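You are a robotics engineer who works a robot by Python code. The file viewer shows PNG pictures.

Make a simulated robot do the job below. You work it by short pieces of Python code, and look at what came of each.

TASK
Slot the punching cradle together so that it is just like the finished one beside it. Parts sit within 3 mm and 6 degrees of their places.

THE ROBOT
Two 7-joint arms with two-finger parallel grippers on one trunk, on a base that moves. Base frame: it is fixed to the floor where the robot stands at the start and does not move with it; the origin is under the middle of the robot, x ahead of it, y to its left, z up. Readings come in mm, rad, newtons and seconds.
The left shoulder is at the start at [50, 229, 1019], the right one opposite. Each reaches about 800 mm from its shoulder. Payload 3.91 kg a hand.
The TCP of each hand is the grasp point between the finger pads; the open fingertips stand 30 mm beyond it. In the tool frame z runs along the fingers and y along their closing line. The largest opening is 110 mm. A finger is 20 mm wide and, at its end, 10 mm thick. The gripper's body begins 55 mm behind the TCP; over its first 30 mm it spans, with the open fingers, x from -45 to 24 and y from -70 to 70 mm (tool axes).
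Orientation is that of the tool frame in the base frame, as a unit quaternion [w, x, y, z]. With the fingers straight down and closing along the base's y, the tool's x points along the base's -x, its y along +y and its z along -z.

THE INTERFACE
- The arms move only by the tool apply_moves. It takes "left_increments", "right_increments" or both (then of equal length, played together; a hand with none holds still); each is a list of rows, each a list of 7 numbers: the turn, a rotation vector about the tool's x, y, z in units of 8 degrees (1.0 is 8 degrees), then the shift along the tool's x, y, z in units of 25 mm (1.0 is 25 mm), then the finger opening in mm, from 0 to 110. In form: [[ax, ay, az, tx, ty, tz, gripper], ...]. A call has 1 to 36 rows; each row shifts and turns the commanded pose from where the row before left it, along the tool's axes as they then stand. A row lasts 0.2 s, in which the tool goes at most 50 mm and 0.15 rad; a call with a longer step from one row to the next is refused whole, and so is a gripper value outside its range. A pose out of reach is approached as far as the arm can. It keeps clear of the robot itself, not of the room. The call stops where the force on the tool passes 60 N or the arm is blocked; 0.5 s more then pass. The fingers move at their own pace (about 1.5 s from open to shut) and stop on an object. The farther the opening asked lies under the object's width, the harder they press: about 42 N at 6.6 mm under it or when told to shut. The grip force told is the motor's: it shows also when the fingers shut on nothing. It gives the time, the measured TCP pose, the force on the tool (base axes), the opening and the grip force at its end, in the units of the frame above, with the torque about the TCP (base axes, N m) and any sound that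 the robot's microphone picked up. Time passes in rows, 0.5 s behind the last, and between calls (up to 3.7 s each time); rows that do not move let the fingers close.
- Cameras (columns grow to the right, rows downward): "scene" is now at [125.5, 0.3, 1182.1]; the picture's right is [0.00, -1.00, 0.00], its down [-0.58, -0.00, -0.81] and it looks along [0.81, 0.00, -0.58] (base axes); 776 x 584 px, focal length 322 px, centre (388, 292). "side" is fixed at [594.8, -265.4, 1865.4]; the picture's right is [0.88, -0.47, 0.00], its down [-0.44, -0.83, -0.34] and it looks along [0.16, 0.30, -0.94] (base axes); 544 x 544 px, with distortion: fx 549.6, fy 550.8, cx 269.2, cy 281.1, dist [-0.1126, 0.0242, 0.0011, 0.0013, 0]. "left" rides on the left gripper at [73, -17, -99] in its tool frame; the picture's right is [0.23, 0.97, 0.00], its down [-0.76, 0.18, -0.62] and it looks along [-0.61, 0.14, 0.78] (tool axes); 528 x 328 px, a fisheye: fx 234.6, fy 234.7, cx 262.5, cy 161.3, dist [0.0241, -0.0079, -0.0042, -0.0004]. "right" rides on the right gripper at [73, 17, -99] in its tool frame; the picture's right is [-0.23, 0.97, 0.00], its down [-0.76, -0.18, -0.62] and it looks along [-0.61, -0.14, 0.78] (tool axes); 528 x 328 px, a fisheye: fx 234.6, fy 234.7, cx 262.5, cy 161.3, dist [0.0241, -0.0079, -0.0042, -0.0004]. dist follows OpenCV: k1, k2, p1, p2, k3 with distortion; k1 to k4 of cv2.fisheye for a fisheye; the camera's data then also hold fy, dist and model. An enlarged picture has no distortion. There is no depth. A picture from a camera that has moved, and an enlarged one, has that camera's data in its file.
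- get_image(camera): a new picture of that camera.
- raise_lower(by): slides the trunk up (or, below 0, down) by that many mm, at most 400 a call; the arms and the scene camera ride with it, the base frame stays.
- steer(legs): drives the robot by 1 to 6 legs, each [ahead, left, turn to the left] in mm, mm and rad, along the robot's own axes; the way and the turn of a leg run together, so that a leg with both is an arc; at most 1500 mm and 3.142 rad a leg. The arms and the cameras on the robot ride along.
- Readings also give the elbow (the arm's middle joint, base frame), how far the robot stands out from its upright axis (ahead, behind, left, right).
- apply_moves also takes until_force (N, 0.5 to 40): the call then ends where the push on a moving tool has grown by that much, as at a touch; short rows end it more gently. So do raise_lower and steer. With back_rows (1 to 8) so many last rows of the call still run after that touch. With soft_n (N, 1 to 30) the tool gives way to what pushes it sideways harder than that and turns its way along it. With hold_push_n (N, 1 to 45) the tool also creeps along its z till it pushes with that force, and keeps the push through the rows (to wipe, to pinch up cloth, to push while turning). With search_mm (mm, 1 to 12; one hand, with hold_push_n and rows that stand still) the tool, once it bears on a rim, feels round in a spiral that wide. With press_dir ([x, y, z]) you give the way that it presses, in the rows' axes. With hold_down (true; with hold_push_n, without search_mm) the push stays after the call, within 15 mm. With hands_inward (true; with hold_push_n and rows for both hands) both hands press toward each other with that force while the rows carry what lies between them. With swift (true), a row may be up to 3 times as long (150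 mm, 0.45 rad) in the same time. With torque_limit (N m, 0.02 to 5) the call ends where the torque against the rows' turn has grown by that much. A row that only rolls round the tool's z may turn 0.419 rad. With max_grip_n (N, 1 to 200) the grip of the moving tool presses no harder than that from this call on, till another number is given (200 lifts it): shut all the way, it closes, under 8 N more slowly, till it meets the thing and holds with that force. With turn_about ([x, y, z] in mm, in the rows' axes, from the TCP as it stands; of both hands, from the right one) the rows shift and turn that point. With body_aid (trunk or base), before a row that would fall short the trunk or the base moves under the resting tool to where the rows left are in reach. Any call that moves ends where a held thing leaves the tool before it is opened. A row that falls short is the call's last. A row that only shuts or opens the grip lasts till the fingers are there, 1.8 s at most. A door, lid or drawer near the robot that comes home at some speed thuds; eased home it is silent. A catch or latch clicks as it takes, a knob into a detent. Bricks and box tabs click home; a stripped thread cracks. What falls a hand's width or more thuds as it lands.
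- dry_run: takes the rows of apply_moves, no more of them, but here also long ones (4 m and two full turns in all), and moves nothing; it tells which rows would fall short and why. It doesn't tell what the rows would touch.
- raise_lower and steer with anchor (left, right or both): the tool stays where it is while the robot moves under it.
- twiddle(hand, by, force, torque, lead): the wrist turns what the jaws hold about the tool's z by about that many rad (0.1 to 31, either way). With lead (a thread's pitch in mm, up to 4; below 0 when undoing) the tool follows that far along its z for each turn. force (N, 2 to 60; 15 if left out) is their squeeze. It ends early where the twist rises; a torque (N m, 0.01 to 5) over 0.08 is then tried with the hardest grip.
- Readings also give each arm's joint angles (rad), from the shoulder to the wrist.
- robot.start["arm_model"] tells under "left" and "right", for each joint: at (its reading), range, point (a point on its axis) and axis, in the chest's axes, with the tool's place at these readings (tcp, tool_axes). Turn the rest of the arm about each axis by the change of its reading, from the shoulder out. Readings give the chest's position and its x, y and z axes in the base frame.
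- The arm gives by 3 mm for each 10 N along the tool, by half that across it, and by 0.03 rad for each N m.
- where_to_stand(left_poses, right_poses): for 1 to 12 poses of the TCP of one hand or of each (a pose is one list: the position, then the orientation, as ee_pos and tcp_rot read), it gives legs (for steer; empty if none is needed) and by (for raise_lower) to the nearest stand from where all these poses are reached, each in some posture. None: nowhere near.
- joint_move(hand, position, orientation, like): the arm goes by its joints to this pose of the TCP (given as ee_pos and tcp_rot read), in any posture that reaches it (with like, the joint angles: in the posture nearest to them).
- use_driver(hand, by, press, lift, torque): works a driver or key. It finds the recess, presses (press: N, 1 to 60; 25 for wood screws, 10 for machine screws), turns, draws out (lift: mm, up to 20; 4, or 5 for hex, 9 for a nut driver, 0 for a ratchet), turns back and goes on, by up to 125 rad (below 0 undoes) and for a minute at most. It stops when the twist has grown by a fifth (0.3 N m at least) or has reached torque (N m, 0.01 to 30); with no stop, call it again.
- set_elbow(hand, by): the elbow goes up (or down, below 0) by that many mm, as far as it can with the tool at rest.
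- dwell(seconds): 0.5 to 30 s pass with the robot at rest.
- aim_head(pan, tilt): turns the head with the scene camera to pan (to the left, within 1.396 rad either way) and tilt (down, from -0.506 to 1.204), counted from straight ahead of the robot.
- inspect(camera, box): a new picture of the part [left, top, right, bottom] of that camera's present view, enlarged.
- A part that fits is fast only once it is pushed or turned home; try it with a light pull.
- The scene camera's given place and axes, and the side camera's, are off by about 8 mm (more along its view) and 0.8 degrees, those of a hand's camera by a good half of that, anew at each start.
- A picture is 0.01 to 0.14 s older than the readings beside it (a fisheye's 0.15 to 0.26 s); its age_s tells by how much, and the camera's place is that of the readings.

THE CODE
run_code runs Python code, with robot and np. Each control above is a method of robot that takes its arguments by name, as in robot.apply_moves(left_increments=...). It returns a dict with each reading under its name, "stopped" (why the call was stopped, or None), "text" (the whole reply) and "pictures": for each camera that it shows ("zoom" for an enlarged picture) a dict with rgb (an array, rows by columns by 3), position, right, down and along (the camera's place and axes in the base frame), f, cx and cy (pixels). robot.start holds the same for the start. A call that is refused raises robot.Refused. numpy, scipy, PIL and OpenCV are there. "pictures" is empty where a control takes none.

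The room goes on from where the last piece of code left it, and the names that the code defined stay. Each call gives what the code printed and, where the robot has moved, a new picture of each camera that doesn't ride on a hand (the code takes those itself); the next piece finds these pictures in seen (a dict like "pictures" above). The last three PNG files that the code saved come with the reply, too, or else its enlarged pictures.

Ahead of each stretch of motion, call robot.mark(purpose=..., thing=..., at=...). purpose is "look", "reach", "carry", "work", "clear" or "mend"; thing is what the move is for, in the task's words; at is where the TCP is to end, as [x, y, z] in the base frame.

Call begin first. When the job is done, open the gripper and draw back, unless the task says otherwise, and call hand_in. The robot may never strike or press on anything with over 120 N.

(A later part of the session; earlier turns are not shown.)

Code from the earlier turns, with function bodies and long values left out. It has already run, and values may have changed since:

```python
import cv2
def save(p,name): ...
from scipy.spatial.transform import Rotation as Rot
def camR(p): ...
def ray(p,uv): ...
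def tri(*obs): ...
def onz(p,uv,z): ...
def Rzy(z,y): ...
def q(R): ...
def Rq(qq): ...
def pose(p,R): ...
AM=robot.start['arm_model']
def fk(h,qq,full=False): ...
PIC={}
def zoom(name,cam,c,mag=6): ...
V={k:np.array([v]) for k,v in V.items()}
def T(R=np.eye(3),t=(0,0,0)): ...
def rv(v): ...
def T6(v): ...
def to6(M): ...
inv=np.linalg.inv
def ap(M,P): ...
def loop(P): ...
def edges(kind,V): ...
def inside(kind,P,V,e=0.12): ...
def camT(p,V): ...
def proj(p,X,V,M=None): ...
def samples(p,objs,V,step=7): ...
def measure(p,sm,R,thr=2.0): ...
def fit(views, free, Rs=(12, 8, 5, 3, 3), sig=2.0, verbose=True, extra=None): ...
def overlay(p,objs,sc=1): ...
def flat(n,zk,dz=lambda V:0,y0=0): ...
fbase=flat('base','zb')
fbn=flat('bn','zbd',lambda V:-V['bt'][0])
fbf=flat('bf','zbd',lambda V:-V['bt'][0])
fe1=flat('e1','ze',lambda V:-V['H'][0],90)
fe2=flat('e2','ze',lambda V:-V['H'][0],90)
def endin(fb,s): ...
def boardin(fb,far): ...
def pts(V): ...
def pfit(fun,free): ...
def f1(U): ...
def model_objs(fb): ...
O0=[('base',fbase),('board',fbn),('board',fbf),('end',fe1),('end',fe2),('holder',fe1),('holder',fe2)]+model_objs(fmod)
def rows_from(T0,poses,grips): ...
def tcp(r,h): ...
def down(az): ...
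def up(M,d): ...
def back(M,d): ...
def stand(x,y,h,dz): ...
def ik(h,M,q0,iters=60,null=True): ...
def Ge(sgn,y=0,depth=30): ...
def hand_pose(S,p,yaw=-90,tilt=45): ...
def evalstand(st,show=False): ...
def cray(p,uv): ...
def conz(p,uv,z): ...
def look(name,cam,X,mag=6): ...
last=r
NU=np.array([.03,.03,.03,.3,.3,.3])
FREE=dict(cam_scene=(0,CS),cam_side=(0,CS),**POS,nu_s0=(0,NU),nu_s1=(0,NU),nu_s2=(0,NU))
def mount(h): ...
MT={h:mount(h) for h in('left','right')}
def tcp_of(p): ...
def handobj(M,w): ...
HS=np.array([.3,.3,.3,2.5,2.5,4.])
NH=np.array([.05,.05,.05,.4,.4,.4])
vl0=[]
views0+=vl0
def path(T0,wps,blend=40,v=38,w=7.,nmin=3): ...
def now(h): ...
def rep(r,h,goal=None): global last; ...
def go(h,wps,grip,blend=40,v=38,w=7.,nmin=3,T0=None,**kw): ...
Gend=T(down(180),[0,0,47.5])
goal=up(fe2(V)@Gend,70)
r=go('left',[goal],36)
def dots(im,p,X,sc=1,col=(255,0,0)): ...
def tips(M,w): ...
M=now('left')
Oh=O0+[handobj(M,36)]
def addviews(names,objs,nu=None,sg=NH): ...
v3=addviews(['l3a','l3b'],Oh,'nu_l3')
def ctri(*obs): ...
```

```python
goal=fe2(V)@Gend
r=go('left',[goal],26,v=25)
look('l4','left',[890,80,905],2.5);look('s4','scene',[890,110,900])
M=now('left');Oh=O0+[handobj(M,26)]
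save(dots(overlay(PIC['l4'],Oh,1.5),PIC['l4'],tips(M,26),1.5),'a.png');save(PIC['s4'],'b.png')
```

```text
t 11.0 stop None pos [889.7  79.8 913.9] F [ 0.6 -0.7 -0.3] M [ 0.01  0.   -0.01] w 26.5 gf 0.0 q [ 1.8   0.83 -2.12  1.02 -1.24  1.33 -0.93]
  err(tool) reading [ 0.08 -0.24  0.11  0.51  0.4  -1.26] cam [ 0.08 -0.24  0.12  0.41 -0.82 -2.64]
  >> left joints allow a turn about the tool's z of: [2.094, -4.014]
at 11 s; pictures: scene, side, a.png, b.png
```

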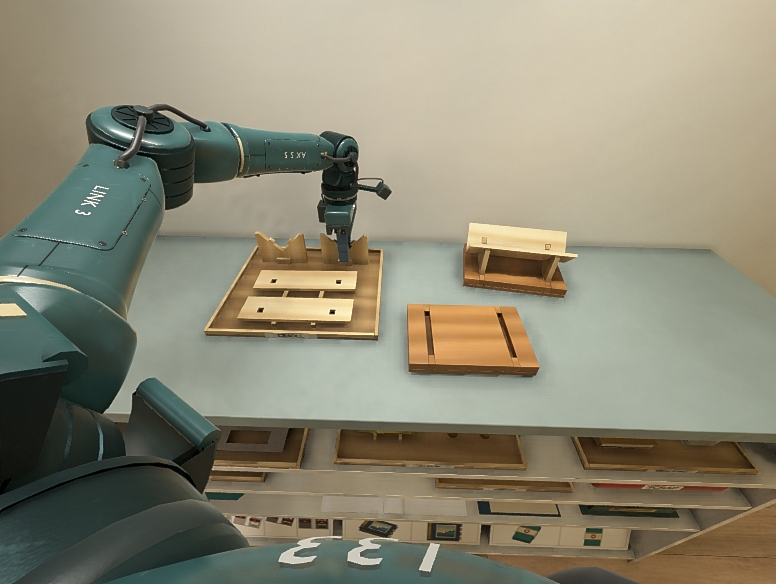

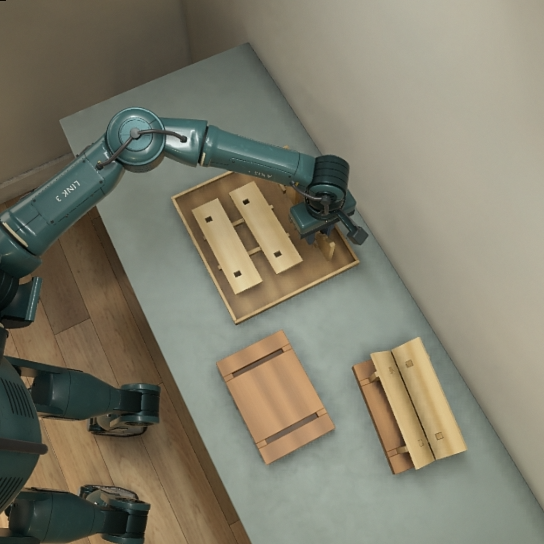

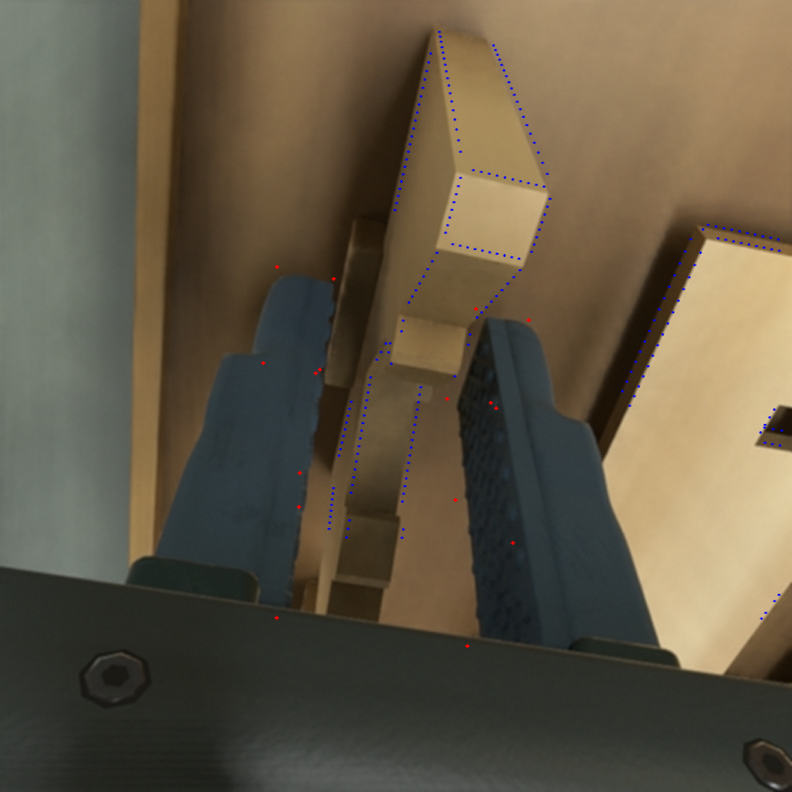

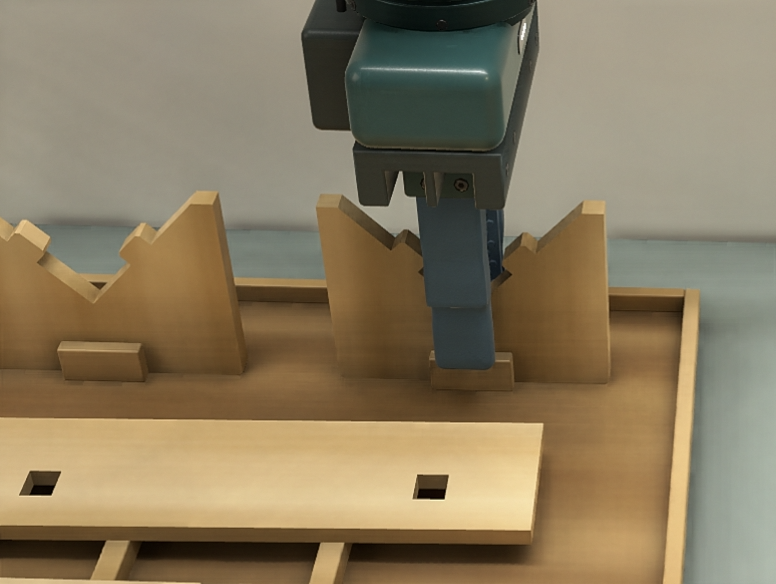

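```python
def vis_tcp(p):
    return camT(p,V)@inv(T6(V['cam_'+p['cam']]))@inv(MT[p['cam']])
v4=addviews(['l4'],Oh,'nu_l4')
fit(v4,dict(nu_l4=(0,NH*4)),Rs=(6,4,3))
print('vis',to6(inv(goal)@vis_tcp(PIC['l4'])),'cam',to6(inv(goal)@now('left')))
def fkw(r,h):
    P_,R_=fk(h,r[h+'_joint angles']);C=T(np.array(r['chest axes']).T,r['chest position']);return C@T(R_,P_)
print('fk',to6(inv(goal)@fkw(last,'left')),last['chest position'],PIC['s4']['position'])
addviews(['s4'],Oh,'nu_s4',NU)
fit(views0,FREE,Rs=(3,3))
goal=fe2(V)@Gend
print('vis',to6(inv(goal)@vis_tcp(PIC['l4'])),'cam',to6(inv(goal)@now('left')))
save(dots(overlay(PIC['l4'],Oh,1.5),PIC['l4'],tips(vis_tcp(PIC['l4']),26.5),1.5),'a.png')
```

```text
n 154 med px 0.13
  nu_l4 [-0.03  0.05 -0.01  0.73 -1.    1.44] +- [0.1  0.07 0.1  0.16 0.22 0.32]
vis [ 0.05 -0.26  0.08  0.44  0.03 -0.92] cam [ 0.08 -0.24  0.12  0.41 -0.82 -2.64]
fk [ 0.15 -0.12  0.08  1.25  0.62 -3.29] [182.4, 6.5, 1130.3] [ 299.7   -8.4 1283.6]
n 12899 med px 0.16
  cam_scene [ 0.88  0.46 -0.65  1.2  -2.16 -3.39] +- [0.02 0.09 0.07 1.06 1.59 1.29]
  cam_side [-0.05  0.26  0.44 -2.1   1.69  1.61] +- [0.04 0.05 0.1  1.05 0.98 1.88]
  zb [883.43] +- [1.98]
  zbd [880.7] +- [1.98]
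  ze [938.11] +- [1.98]
  base [ 669.09 -148.35   -1.28] +- [0.57 0.42 0.11]
  mod [ 868.21 -280.16   -9.84] +- [0.74 0.46 0.11]
  bn [725.83 151.31  -1.2 ] +- [0.47 0.4  0.11]
  bf [811.17 150.61   0.27] +- [0.47 0.41 0.11]
  e1 [893.35 216.26  -1.19] +- [0.54 0.48 0.13]
  e2 [890.48  80.35  -1.2 ] +- [0.44 0.47 0.12]
  nu_s0 [ 0.    0.   -0.01  0.07  0.02 -0.09] +- [0.02 0.02 0.02 0.24 0.21 0.2 ]
  nu_s1 [ 0.01 -0.    0.01 -0.01 -0.09 -0.06] +- [0.02 0.02 0.02 0.24 0.23 0.21]
  nu_s2 [ 0.    0.01 -0.   -0.04  0.09  0.07] +- [0.02 0.02 0.02 0.23 0.21 0.2 ]
  cam_left [0.25 0.17 0.15 1.74 0.49 0.85] +- [0.08 0.09 0.09 0.51 1.31 1.59]
  nu_l0 [ 0.01 -0.01  0.01  0.04  0.03  0.01] +- [0.05 0.05 0.04 0.4  0.37 0.34]
  nu_s3 [-0.   -0.    0.   -0.01  0.05 -0.02] +- [0.02 0.02 0.02 0.25 0.24 0.27]
  nu_l3 [-0.02  0.01  0.   -0.34  0.36 -0.49] +- [0.05 0.04 0.05 0.3  0.31 0.32]
  nu_l4 [ 0.01  0.01 -0.01  0.35 -0.38  0.49] +- [0.05 0.04 0.05 0.3  0.3  0.32]
  nu_s4 [-0.    0.    0.   -0.01 -0.09  0.1 ] +- [0.02 0.02 0.02 0.25 0.24 0.27]
vis [ 0.08 -0.22  0.1   0.56 -0.1  -1.43] cam [ 0.08 -0.24  0.11  0.47 -0.45 -2.06]
at 11 s; pictures: a.png
```

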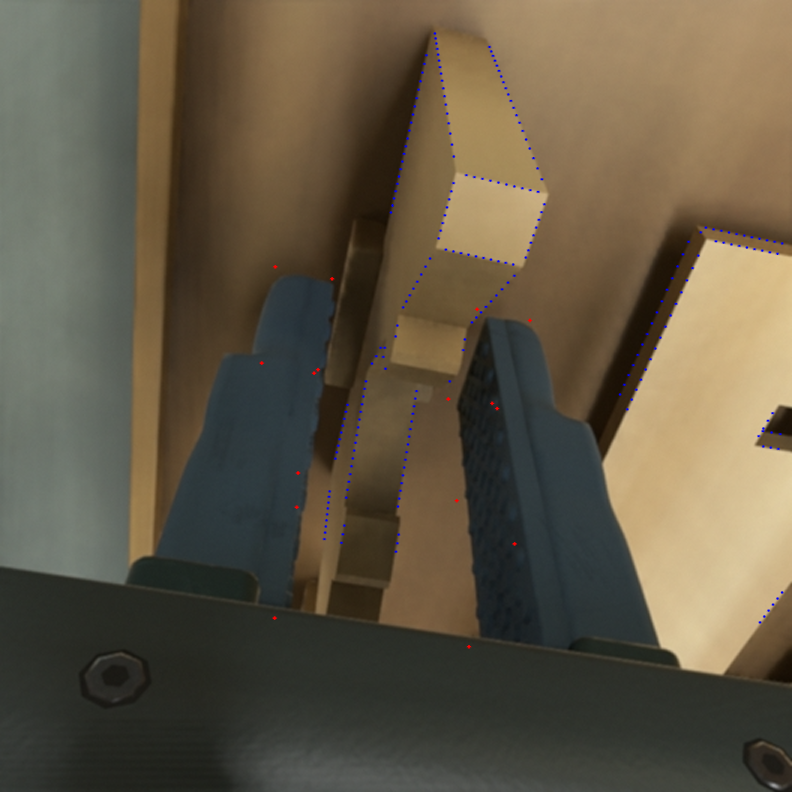

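```python
NH=np.array([.06,.06,.06,.7,.7,.7])
for k in FREE:
    if k.startswith('nu_l'): FREE[k]=(0,NH)
r=robot.apply_moves(left_increments=[[0,0,0,0,0,1.2/25,0],[0,0,0,0,0,0,0],[0,0,0,0,0,0,0]]);rep(r,'left',goal)
look('l5','left',[890,80,905],2);look('s5','scene',[890,110,900]);look('d5','side',[890,70,900])
save(np.hstack([PIC['l5']['rgb'],PIC['d5']['rgb'][:528]]),'a.png')
```

```text
t 11.6 stop None pos [890.9  79.7 913.2] F [0.8 0.2 0.6] M [ 0.01 -0.02  0.02] w 8.2 gf 42.0 q [ 1.8   0.83 -2.12  1.02 -1.24  1.33 -0.93]
  err(tool) reading [ 0.08 -0.24  0.1   0.64 -0.43  0.01] cam [ 0.1  -0.14  0.05  0.68  0.79  1.07]
  >> left_mean force: [0.28, 0.77, 0.07]
  >> right_mean force: [0.13, -0.1, -0.25]
  >> left joints allow a turn about the tool's z of: [2.094, -4.014]
at 12 s; pictures: scene, side, a.png
```

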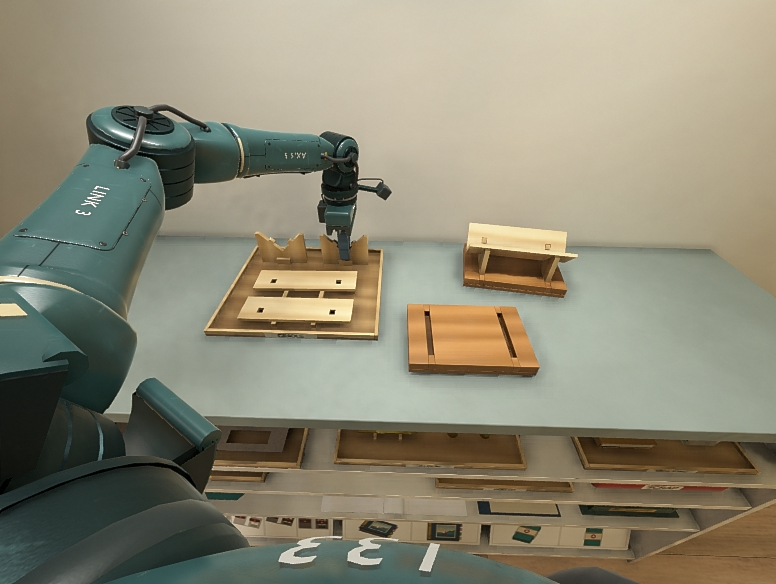

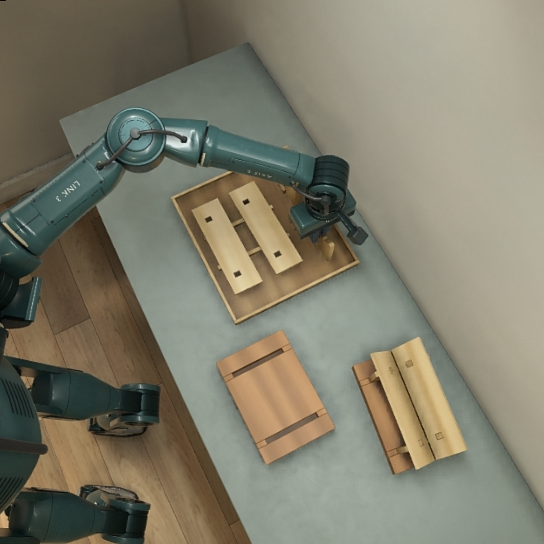

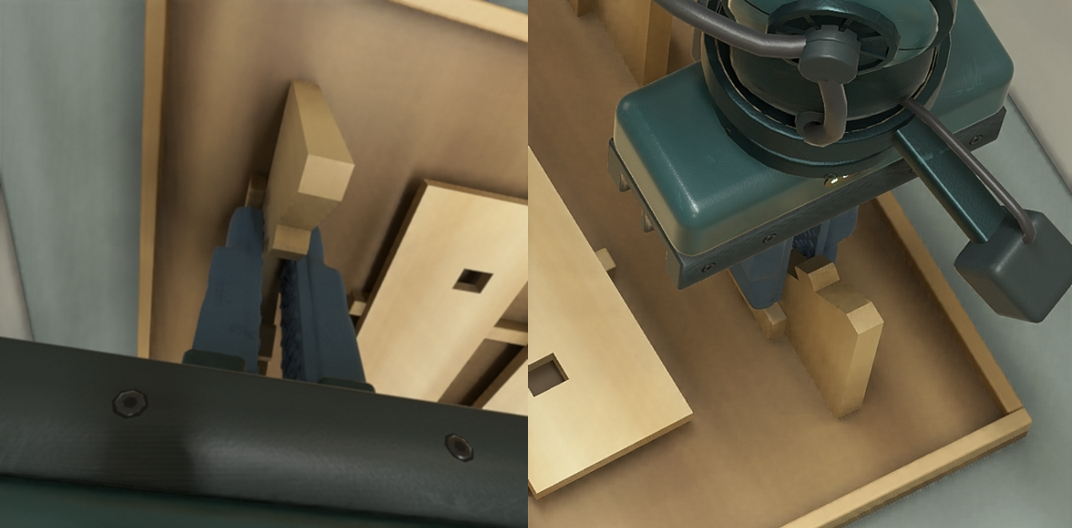

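```python
def est(h):
    A=now(h);B=tcp(last,h);return A@T6(to6(inv(A)@B)/2)
Z180=T(rv([0,0,180]))
slotR=lambda V:endin(fbase,-1)(V)@Z180; slotL=lambda V:endin(fbase,1)(V)@Z180
T0=est('left');g=slotR(V)@Gend
robot.mark(purpose='carry',thing='first end piece',at=list(map(float,g[:3,3])))
r=go('left',[up(T0,62),up(g,62),up(g,21)],0,blend=[40,34],T0=T0)
look('l6','left',[668,-213,900],2);look('l6b','left',[668,-120,883],2);look('s6','scene',[660,-175,895]);look('d6','side',[668,-205,895])
save(np.hstack([PIC['l6']['rgb'],PIC['d6']['rgb'][:528]]),'a.png');save(PIC['s6'],'b.png')
```

```text
t 15.4 stop None pos [ 668.5 -213.2  941.9] F [-0.2  0.3 -0.3] M [ 0.    0.05 -0.02] w 8.1 gf 41.8 q [ 1.95  0.22 -2.18  1.33 -1.04  1.19  1.43]
  err(tool) reading [-0.35 -0.34 -0.25  0.87 -0.16 -3.38] cam [-0.33 -0.25 -0.11  0.08 -0.18 -0.81]
  >> left joints allow a turn about the tool's z of: [4.538, -1.745]
at 15 s; pictures: scene, side, a.png, b.png
```

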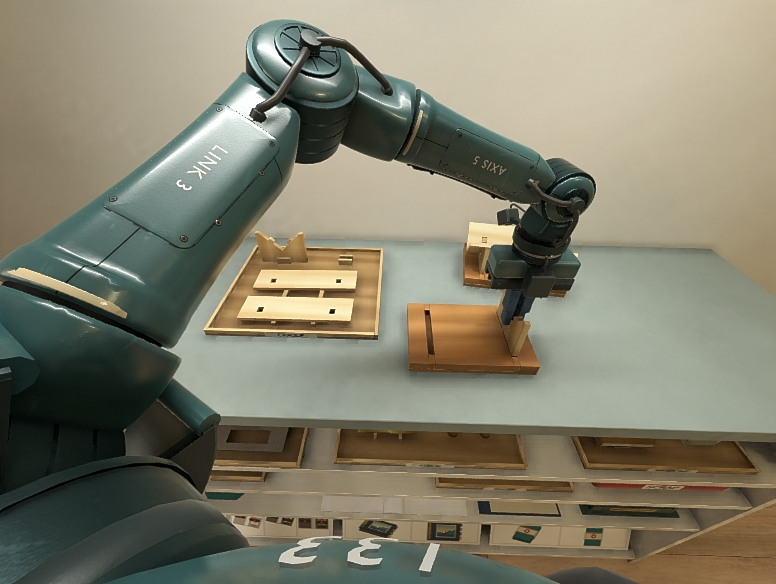

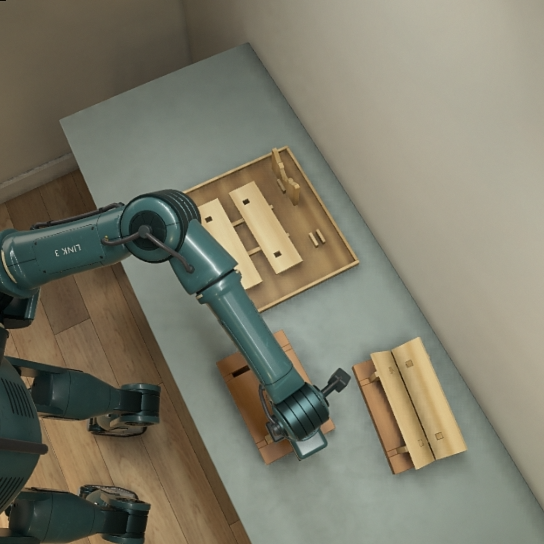

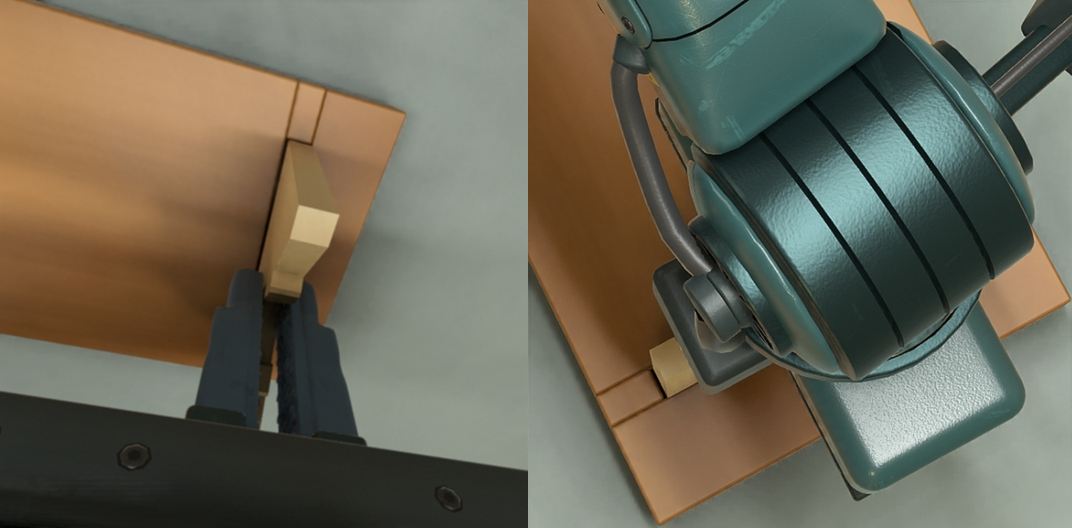

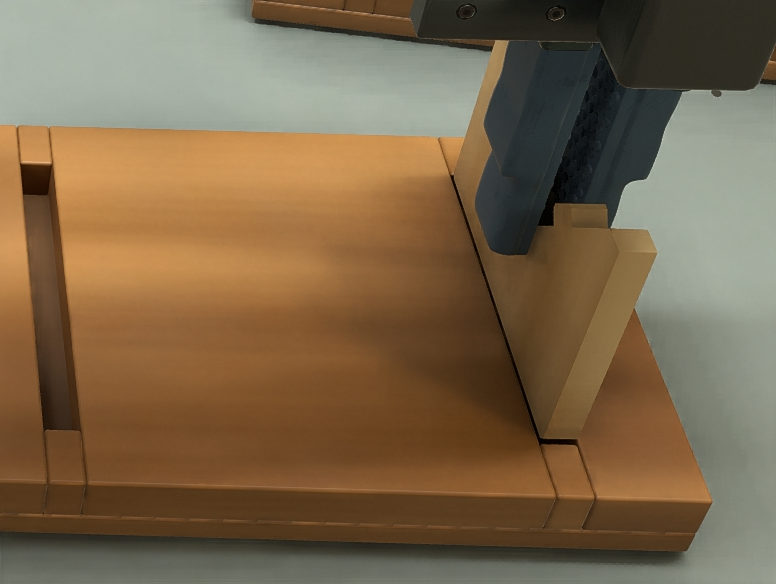

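```python
V['sd'][0]=13.6
M=est('left')
V['h6']=to6(inv(slotR(V))@M@inv(Gend));print('expected',V['h6'])
fh6=lambda V:slotR(V)@T6(V['h6'])
O6=[('base',fbase),('end',fh6),handobj(M,8)]
v6=addviews(['l6','l6b'],O6,'nu_l6',NH)+addviews(['s6'],O6,'nu_s6',NU)
fit(v6,dict(h6=np.array([1,1,1,4,4,4.]),nu_l6=(0,NH*2),nu_s6=(0,NU)),Rs=(14,10,8,6,4,3,3))
print('in hand',to6(inv(vis_tcp(PIC['l6'])@inv(Gend))@fh6(V)))
save(overlay(PIC['l6'],O6,2),'a.png');save(overlay(PIC['s6'],O6,2),'b.png');save(overlay(PIC['d6'],O6[:2],2),'c.png')
```

```text
expected [ 0.34 -0.3   0.18 -0.23  0.12 23.28]
n 842 med px 0.25
  h6 [ 0.34  0.17 -0.21 -0.17  0.57 13.46] +- [0.14 0.27 0.19 0.45 0.14 0.23]
  nu_l6 [-0.08  0.03 -0.15 -0.17  0.27 -2.95] +- [0.1  0.09 0.08 0.35 0.31 0.23]
  nu_s6 [ 0.    0.    0.01  0.02 -0.08  0.08] +- [0.02 0.02 0.02 0.21 0.21 0.22]
in hand [  0.05   0.52  -0.46   0.98   0.92 -11.13]
at 15 s; pictures: a.png, b.png, c.png
```

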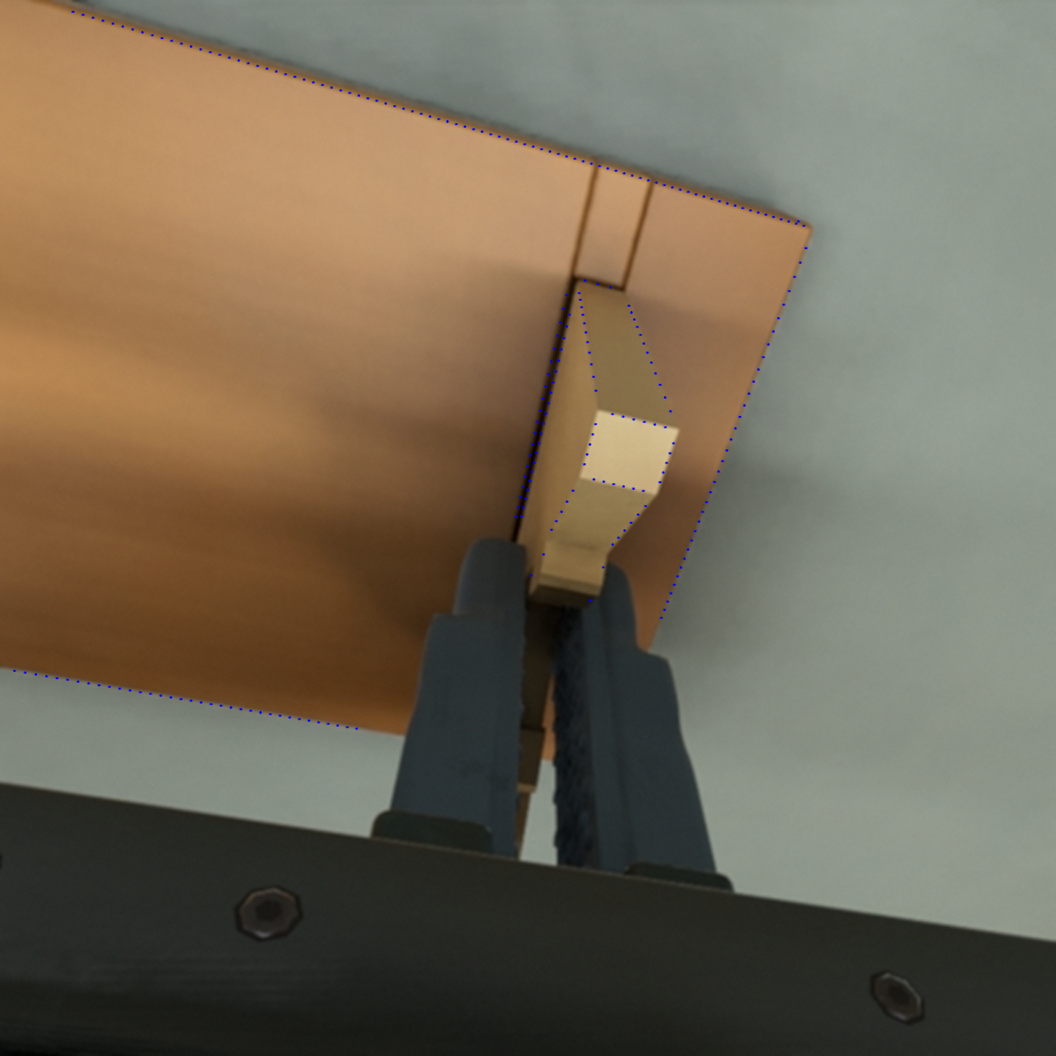

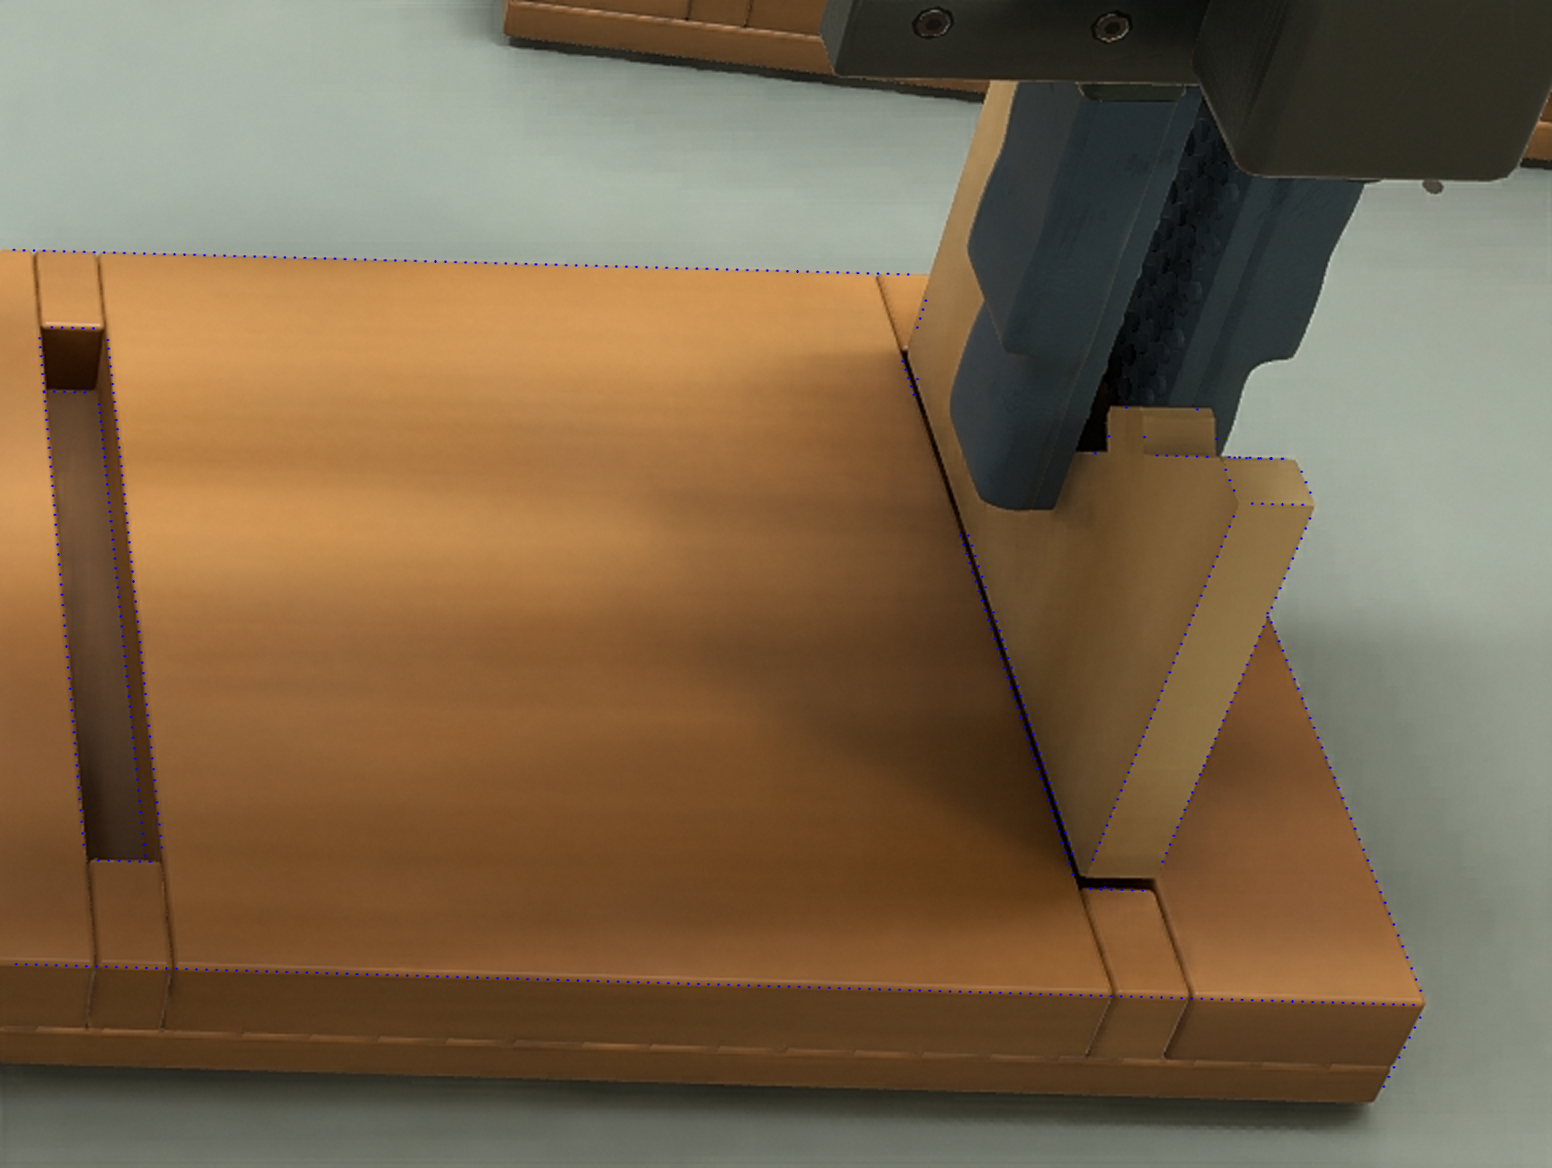

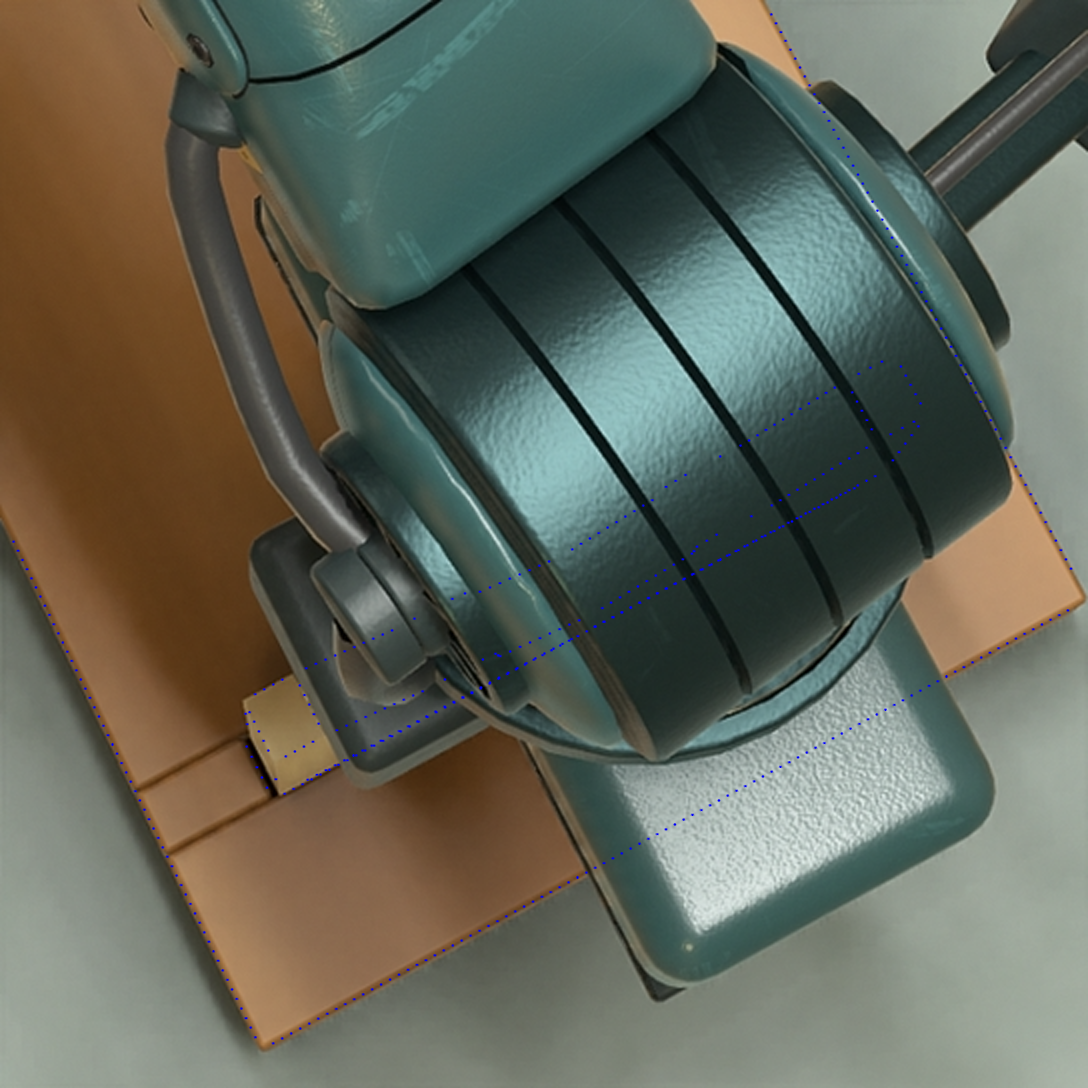

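```python
look('s6t','scene',[830,153,885]);look('l6c','left',[668,-213,925],5)
keep={k:V[k].copy() for k in V}
Ot=[('board',fbn),('board',fbf),('end',fe1),('holder',fe1)]
print({k:V[k] for k in('bn','bf','e1')})
fit([(PIC['s6t'],Ot)],dict(bn=5,bf=5,e1=5),Rs=(6,4,3));V.update(keep)
save(overlay(PIC['s6t'],Ot,1.5),'a.png');save(cv2.resize(PIC['l6c']['rgb'],None,fx=1.5,fy=1.5),'b.png')
im=PIC['s6']['rgb'][20:320,420:720].astype(float);save(cv2.resize((255*(im/255)**.55).astype(np.uint8),None,fx=3,fy=3,interpolation=cv2.INTER_CUBIC),'c.png')
```

```text
{'bn': array([725.83, 151.31,  -1.2 ]), 'bf': array([811.17, 150.61,   0.27]), 'e1': array([893.35, 216.26,  -1.19])}
n 700 med px 0.1
  bn [725.71 151.38  -1.23] +- [0.08 0.09 0.08]
  bf [811.08 150.67   0.27] +- [0.07 0.1  0.07]
  e1 [893.28 216.28  -1.25] +- [0.17 0.1  0.23]
at 15 s; pictures: a.png, b.png, c.png
```

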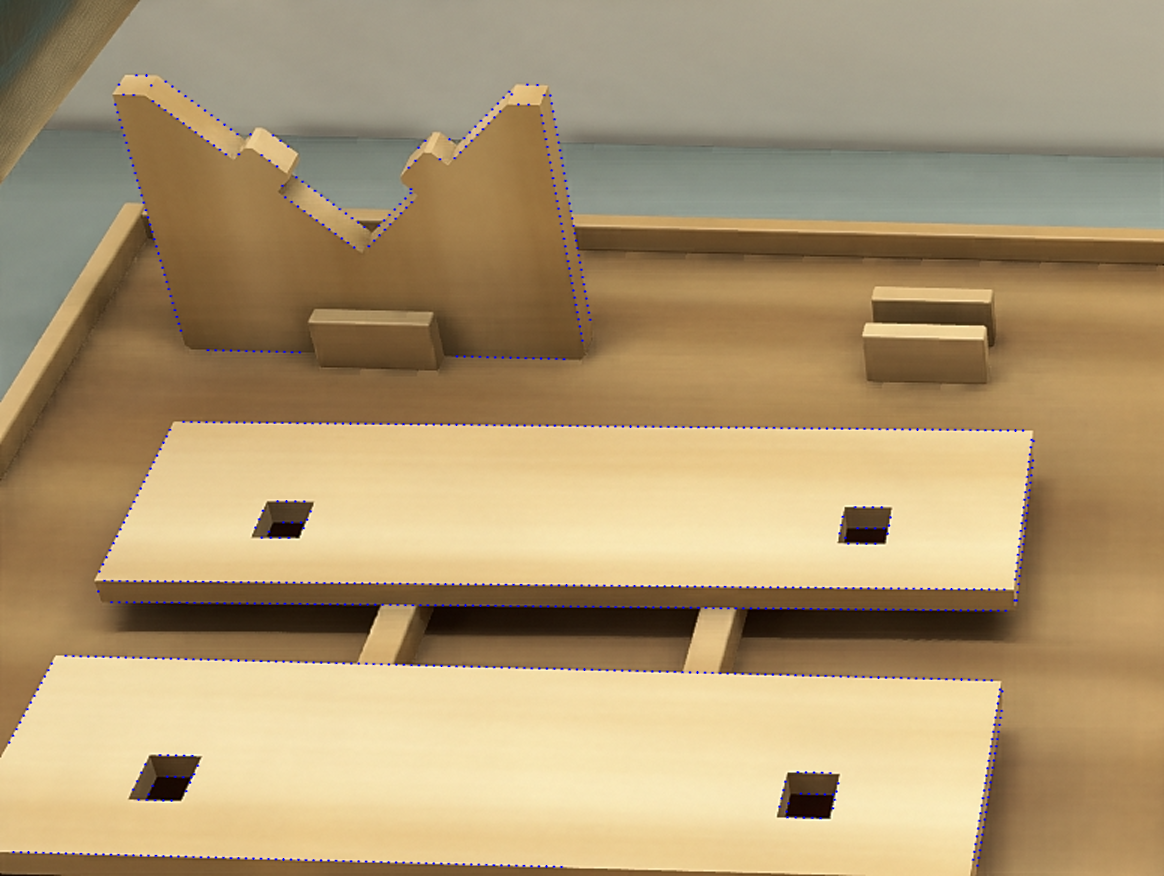

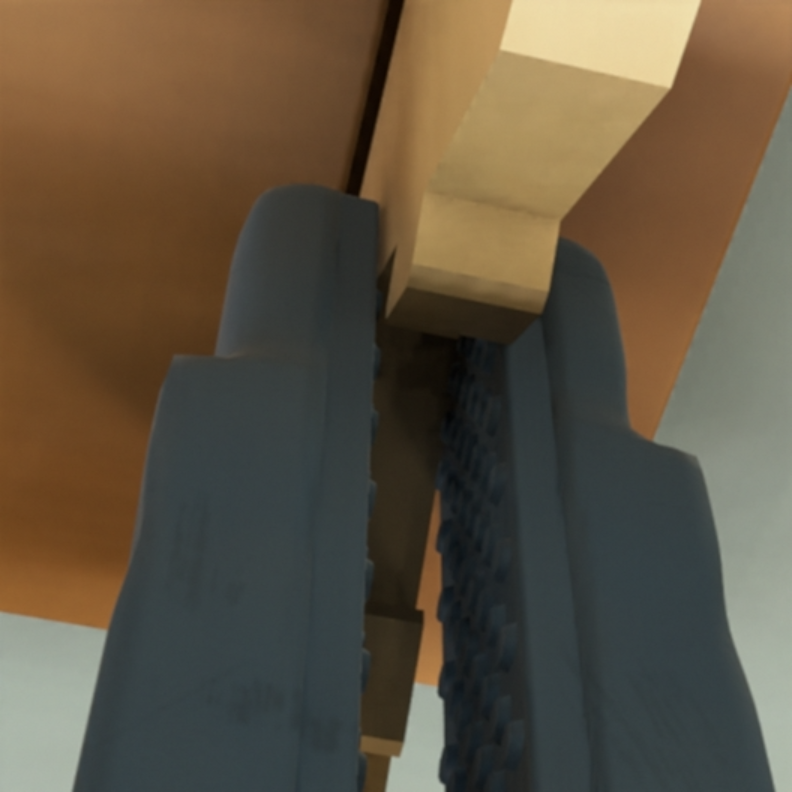

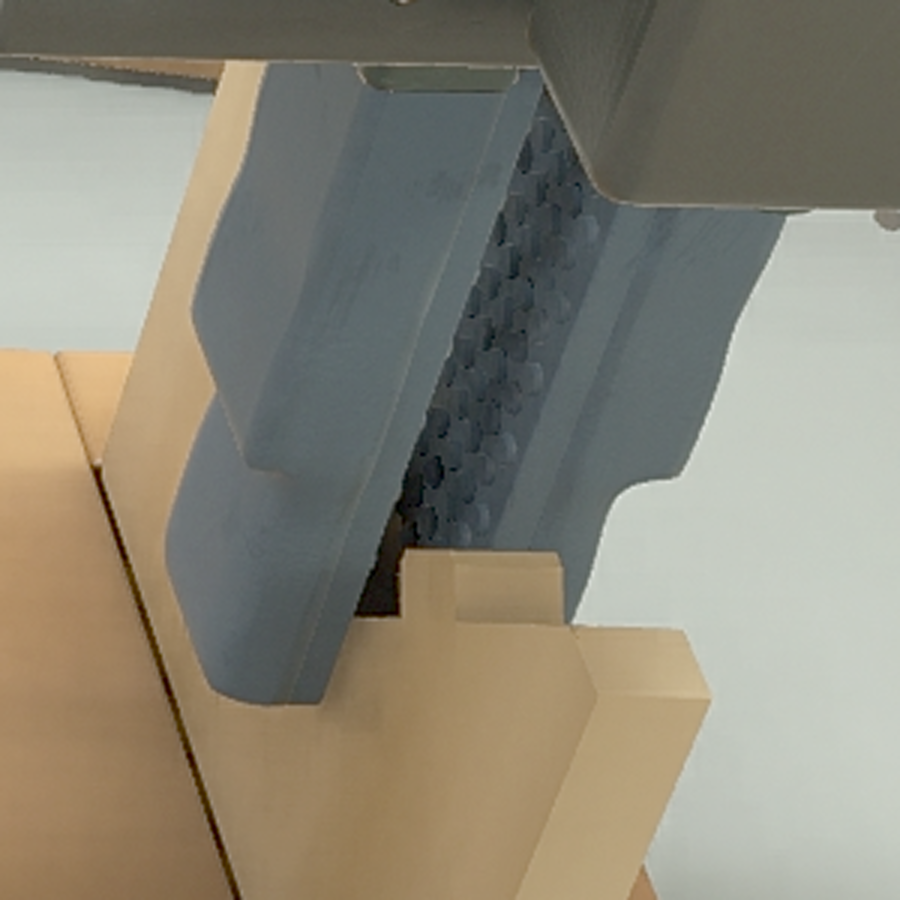

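```python
T0=vis_tcp(PIC['l6']);Gh=inv(fh6(V))@T0
g=slotR(V)@Gh
robot.mark(purpose='work',thing='first end piece into its slot',at=list(map(float,g[:3,3])))
ps=[up(g,z) for z in(13.7,12.7,10.5,7.5,4.5,2,0,-1.2,-2.2)]
rows=rows_from(T0,ps,0);print(np.array(rows[0])*[8,8,8,25,25,25,1])
r=robot.apply_moves(left_increments=rows,until_force=6);rep(r,'left',g)
look('l7','left',[668,-213,900],2);look('l7b','left',[668,-120,883],2);look('s7','scene',[660,-175,895])
M=est('left');V['h7']=to6(inv(slotR(V))@M@inv(Gh));print('expected',V['h7'])
fh7=lambda V:slotR(V)@T6(V['h7'])
O7=[('base',fbase),('end',fh7),handobj(M,8)]
v7=addviews(['l7','l7b'],O7,'nu_l7',NH)+addviews(['s7'],O7,'nu_s7',NU)
fit(v7,dict(h7=np.array([1,1,1,4,4,4.]),nu_l7=(0,NH*2),nu_s7=(0,NU)),Rs=(10,8,6,4,3,3))
print('in hand',to6(inv(vis_tcp(PIC['l7'])@inv(Gend))@fh7(V)))
save(overlay(PIC['l7'],O7,1.5),'a.png');save(overlay(PIC['s7'],O7,1.5),'b.png')
```

```text
[ 0.33 -0.17 -0.22  0.01 -0.23 -0.25  0.  ]
t 17.4 stop None pos [ 667.9 -212.6  928.1] F [2.1 0.4 3.5] M [ 0.02  0.14 -0.03] w 8.1 gf 41.6 q [ 1.93  0.21 -2.19  1.33 -1.05  1.18  1.44]
  err(tool) reading [-0.06  0.06 -0.02 -1.25  0.12  0.36] cam [-0.17  0.06  0.02 -1.37  0.95  0.94]
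  >> left joints allow a turn about the tool's z of: [4.538, -1.745]
expected [ 0.11  0.06  0.    1.25  0.66 -0.64]
n 769 med px 0.25
  h7 [0.26 0.26 0.62 0.14 0.05 0.14] +- [0.24 0.33 0.21 0.51 0.23 0.24]
  nu_l7 [-0.03 -0.02 -0.07 -1.27 -0.68 -0.71] +- [0.09 0.09 0.07 0.33 0.27 0.21]
  nu_s7 [ 0.    0.    0.01 -0.01 -0.05  0.07] +- [0.02 0.02 0.02 0.21 0.21 0.22]
in hand [  0.19   0.76   0.13   0.37   1.38 -10.22]
at 17 s; pictures: scene, side, a.png, b.png
```

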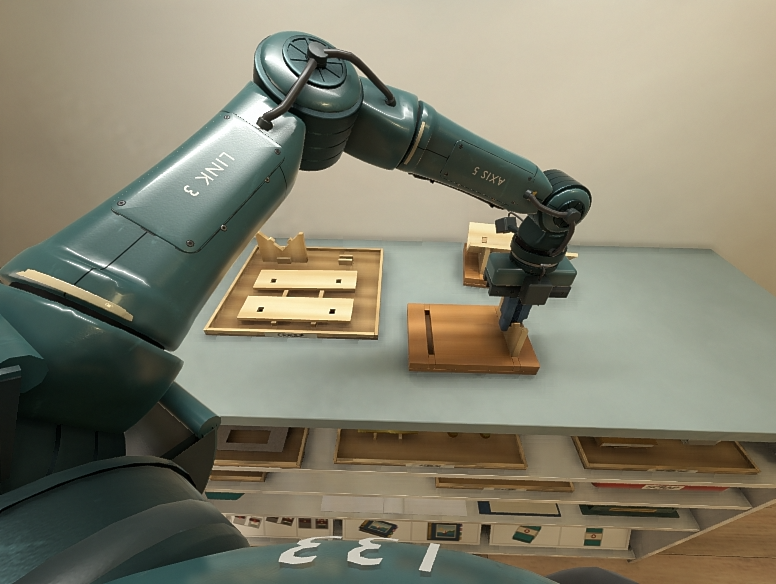

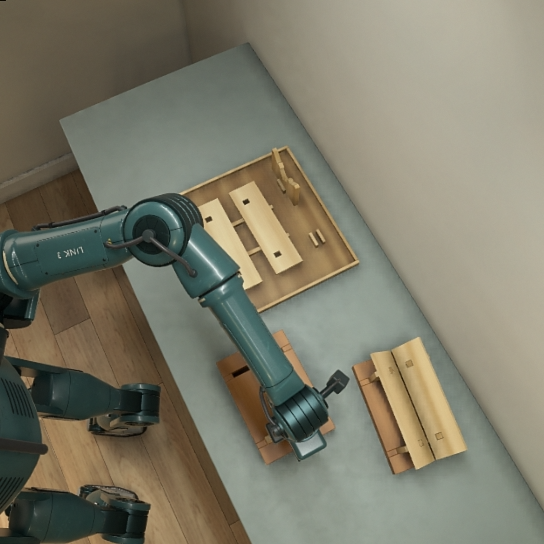

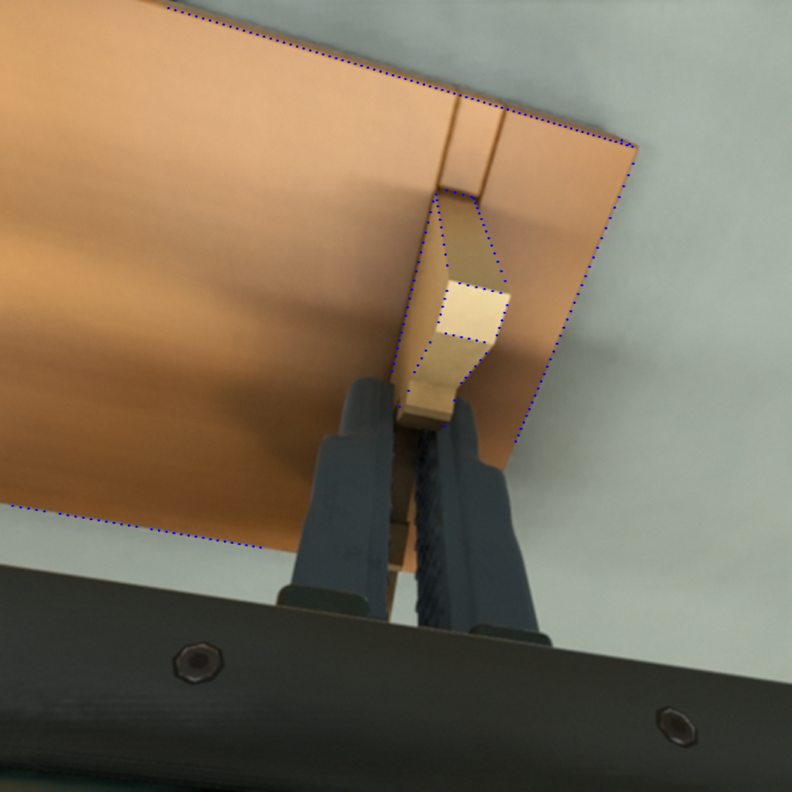

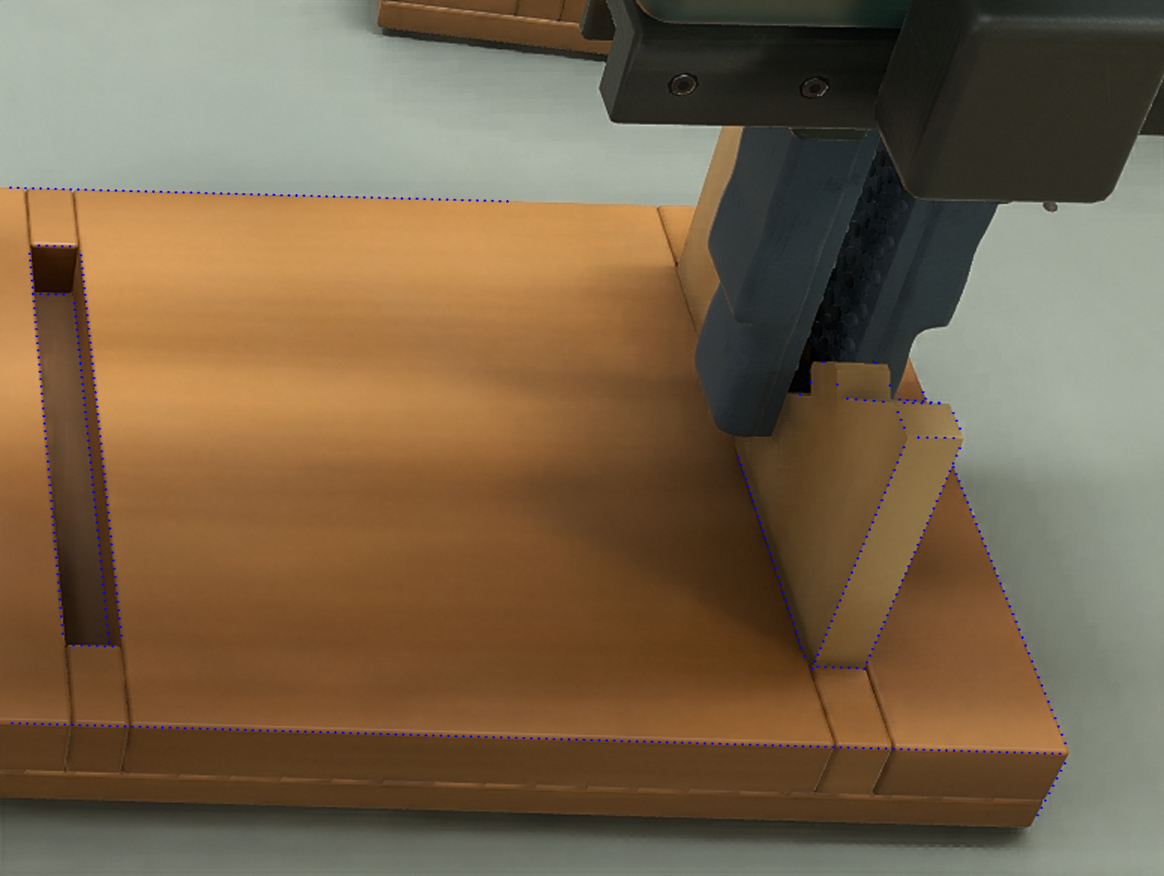

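```python
r=robot.apply_moves(left_increments=[[0,0,0,.1/25,0,1.2/25,0]]*4+[[0,0,0,0,0,0,0]],until_force=13);rep(r,'left',g)
look('l8','left',[668,-213,900],2);look('l8b','left',[668,-120,883],2);look('s8','scene',[660,-175,895])
V['eR']=V['h7'].copy();feR=lambda V:slotR(V)@T6(V['eR'])
O8=[('base',fbase),('end',feR),handobj(est('left'),8)]
def tmpviews(names,objs,nu):
    V[nu]=np.zeros(6)
    for k in names: PIC[k]['nu']=nu
    return [(PIC[k],objs) for k in names]
v8=tmpviews(['l8','l8b'],O8,'nu_l8')+tmpviews(['s8'],O8,'nu_s8')
fit(v8,dict(eR=np.array([1,1,1,4,4,4.]),nu_l8=(0,NH*2),nu_s8=(0,NU)),Rs=(6,4,3,3))
print('in hand',to6(inv(vis_tcp(PIC['l8'])@inv(Gend))@feR(V)))
```

```text
t 18.6 stop None pos [ 668.  -212.6  927.9] F [-1.6  2.2 12.8] M [ 0.19  0.25 -0.05] w 8.1 gf 41.8 q [ 1.92  0.21 -2.19  1.32 -1.05  1.18  1.43]
  err(tool) reading [-0.06 -0.05 -0.02 -1.15  0.12  0.56] cam [-0.14  0.01 -0.02 -1.32  1.35  2.88]
  >> left joints allow a turn about the tool's z of: [4.538, -1.745]
n 765 med px 0.25
  eR [ 0.25  0.19  0.66 -0.03  0.15 -0.11] +- [0.23 0.33 0.2  0.52 0.24 0.24]
  nu_l8 [-0.09 -0.04 -0.03 -1.49 -0.01 -1.85] +- [0.09 0.09 0.07 0.33 0.27 0.21]
  nu_s8 [ 0.01  0.    0.01  0.01 -0.07  0.04] +- [0.02 0.02 0.02 0.21 0.21 0.22]
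in hand [ 0.19  0.8   0.17  0.15  1.38 -9.92]
at 19 s; pictures: scene, side, 142_zoom.png, 144_zoom.png, 146_zoom.png
```

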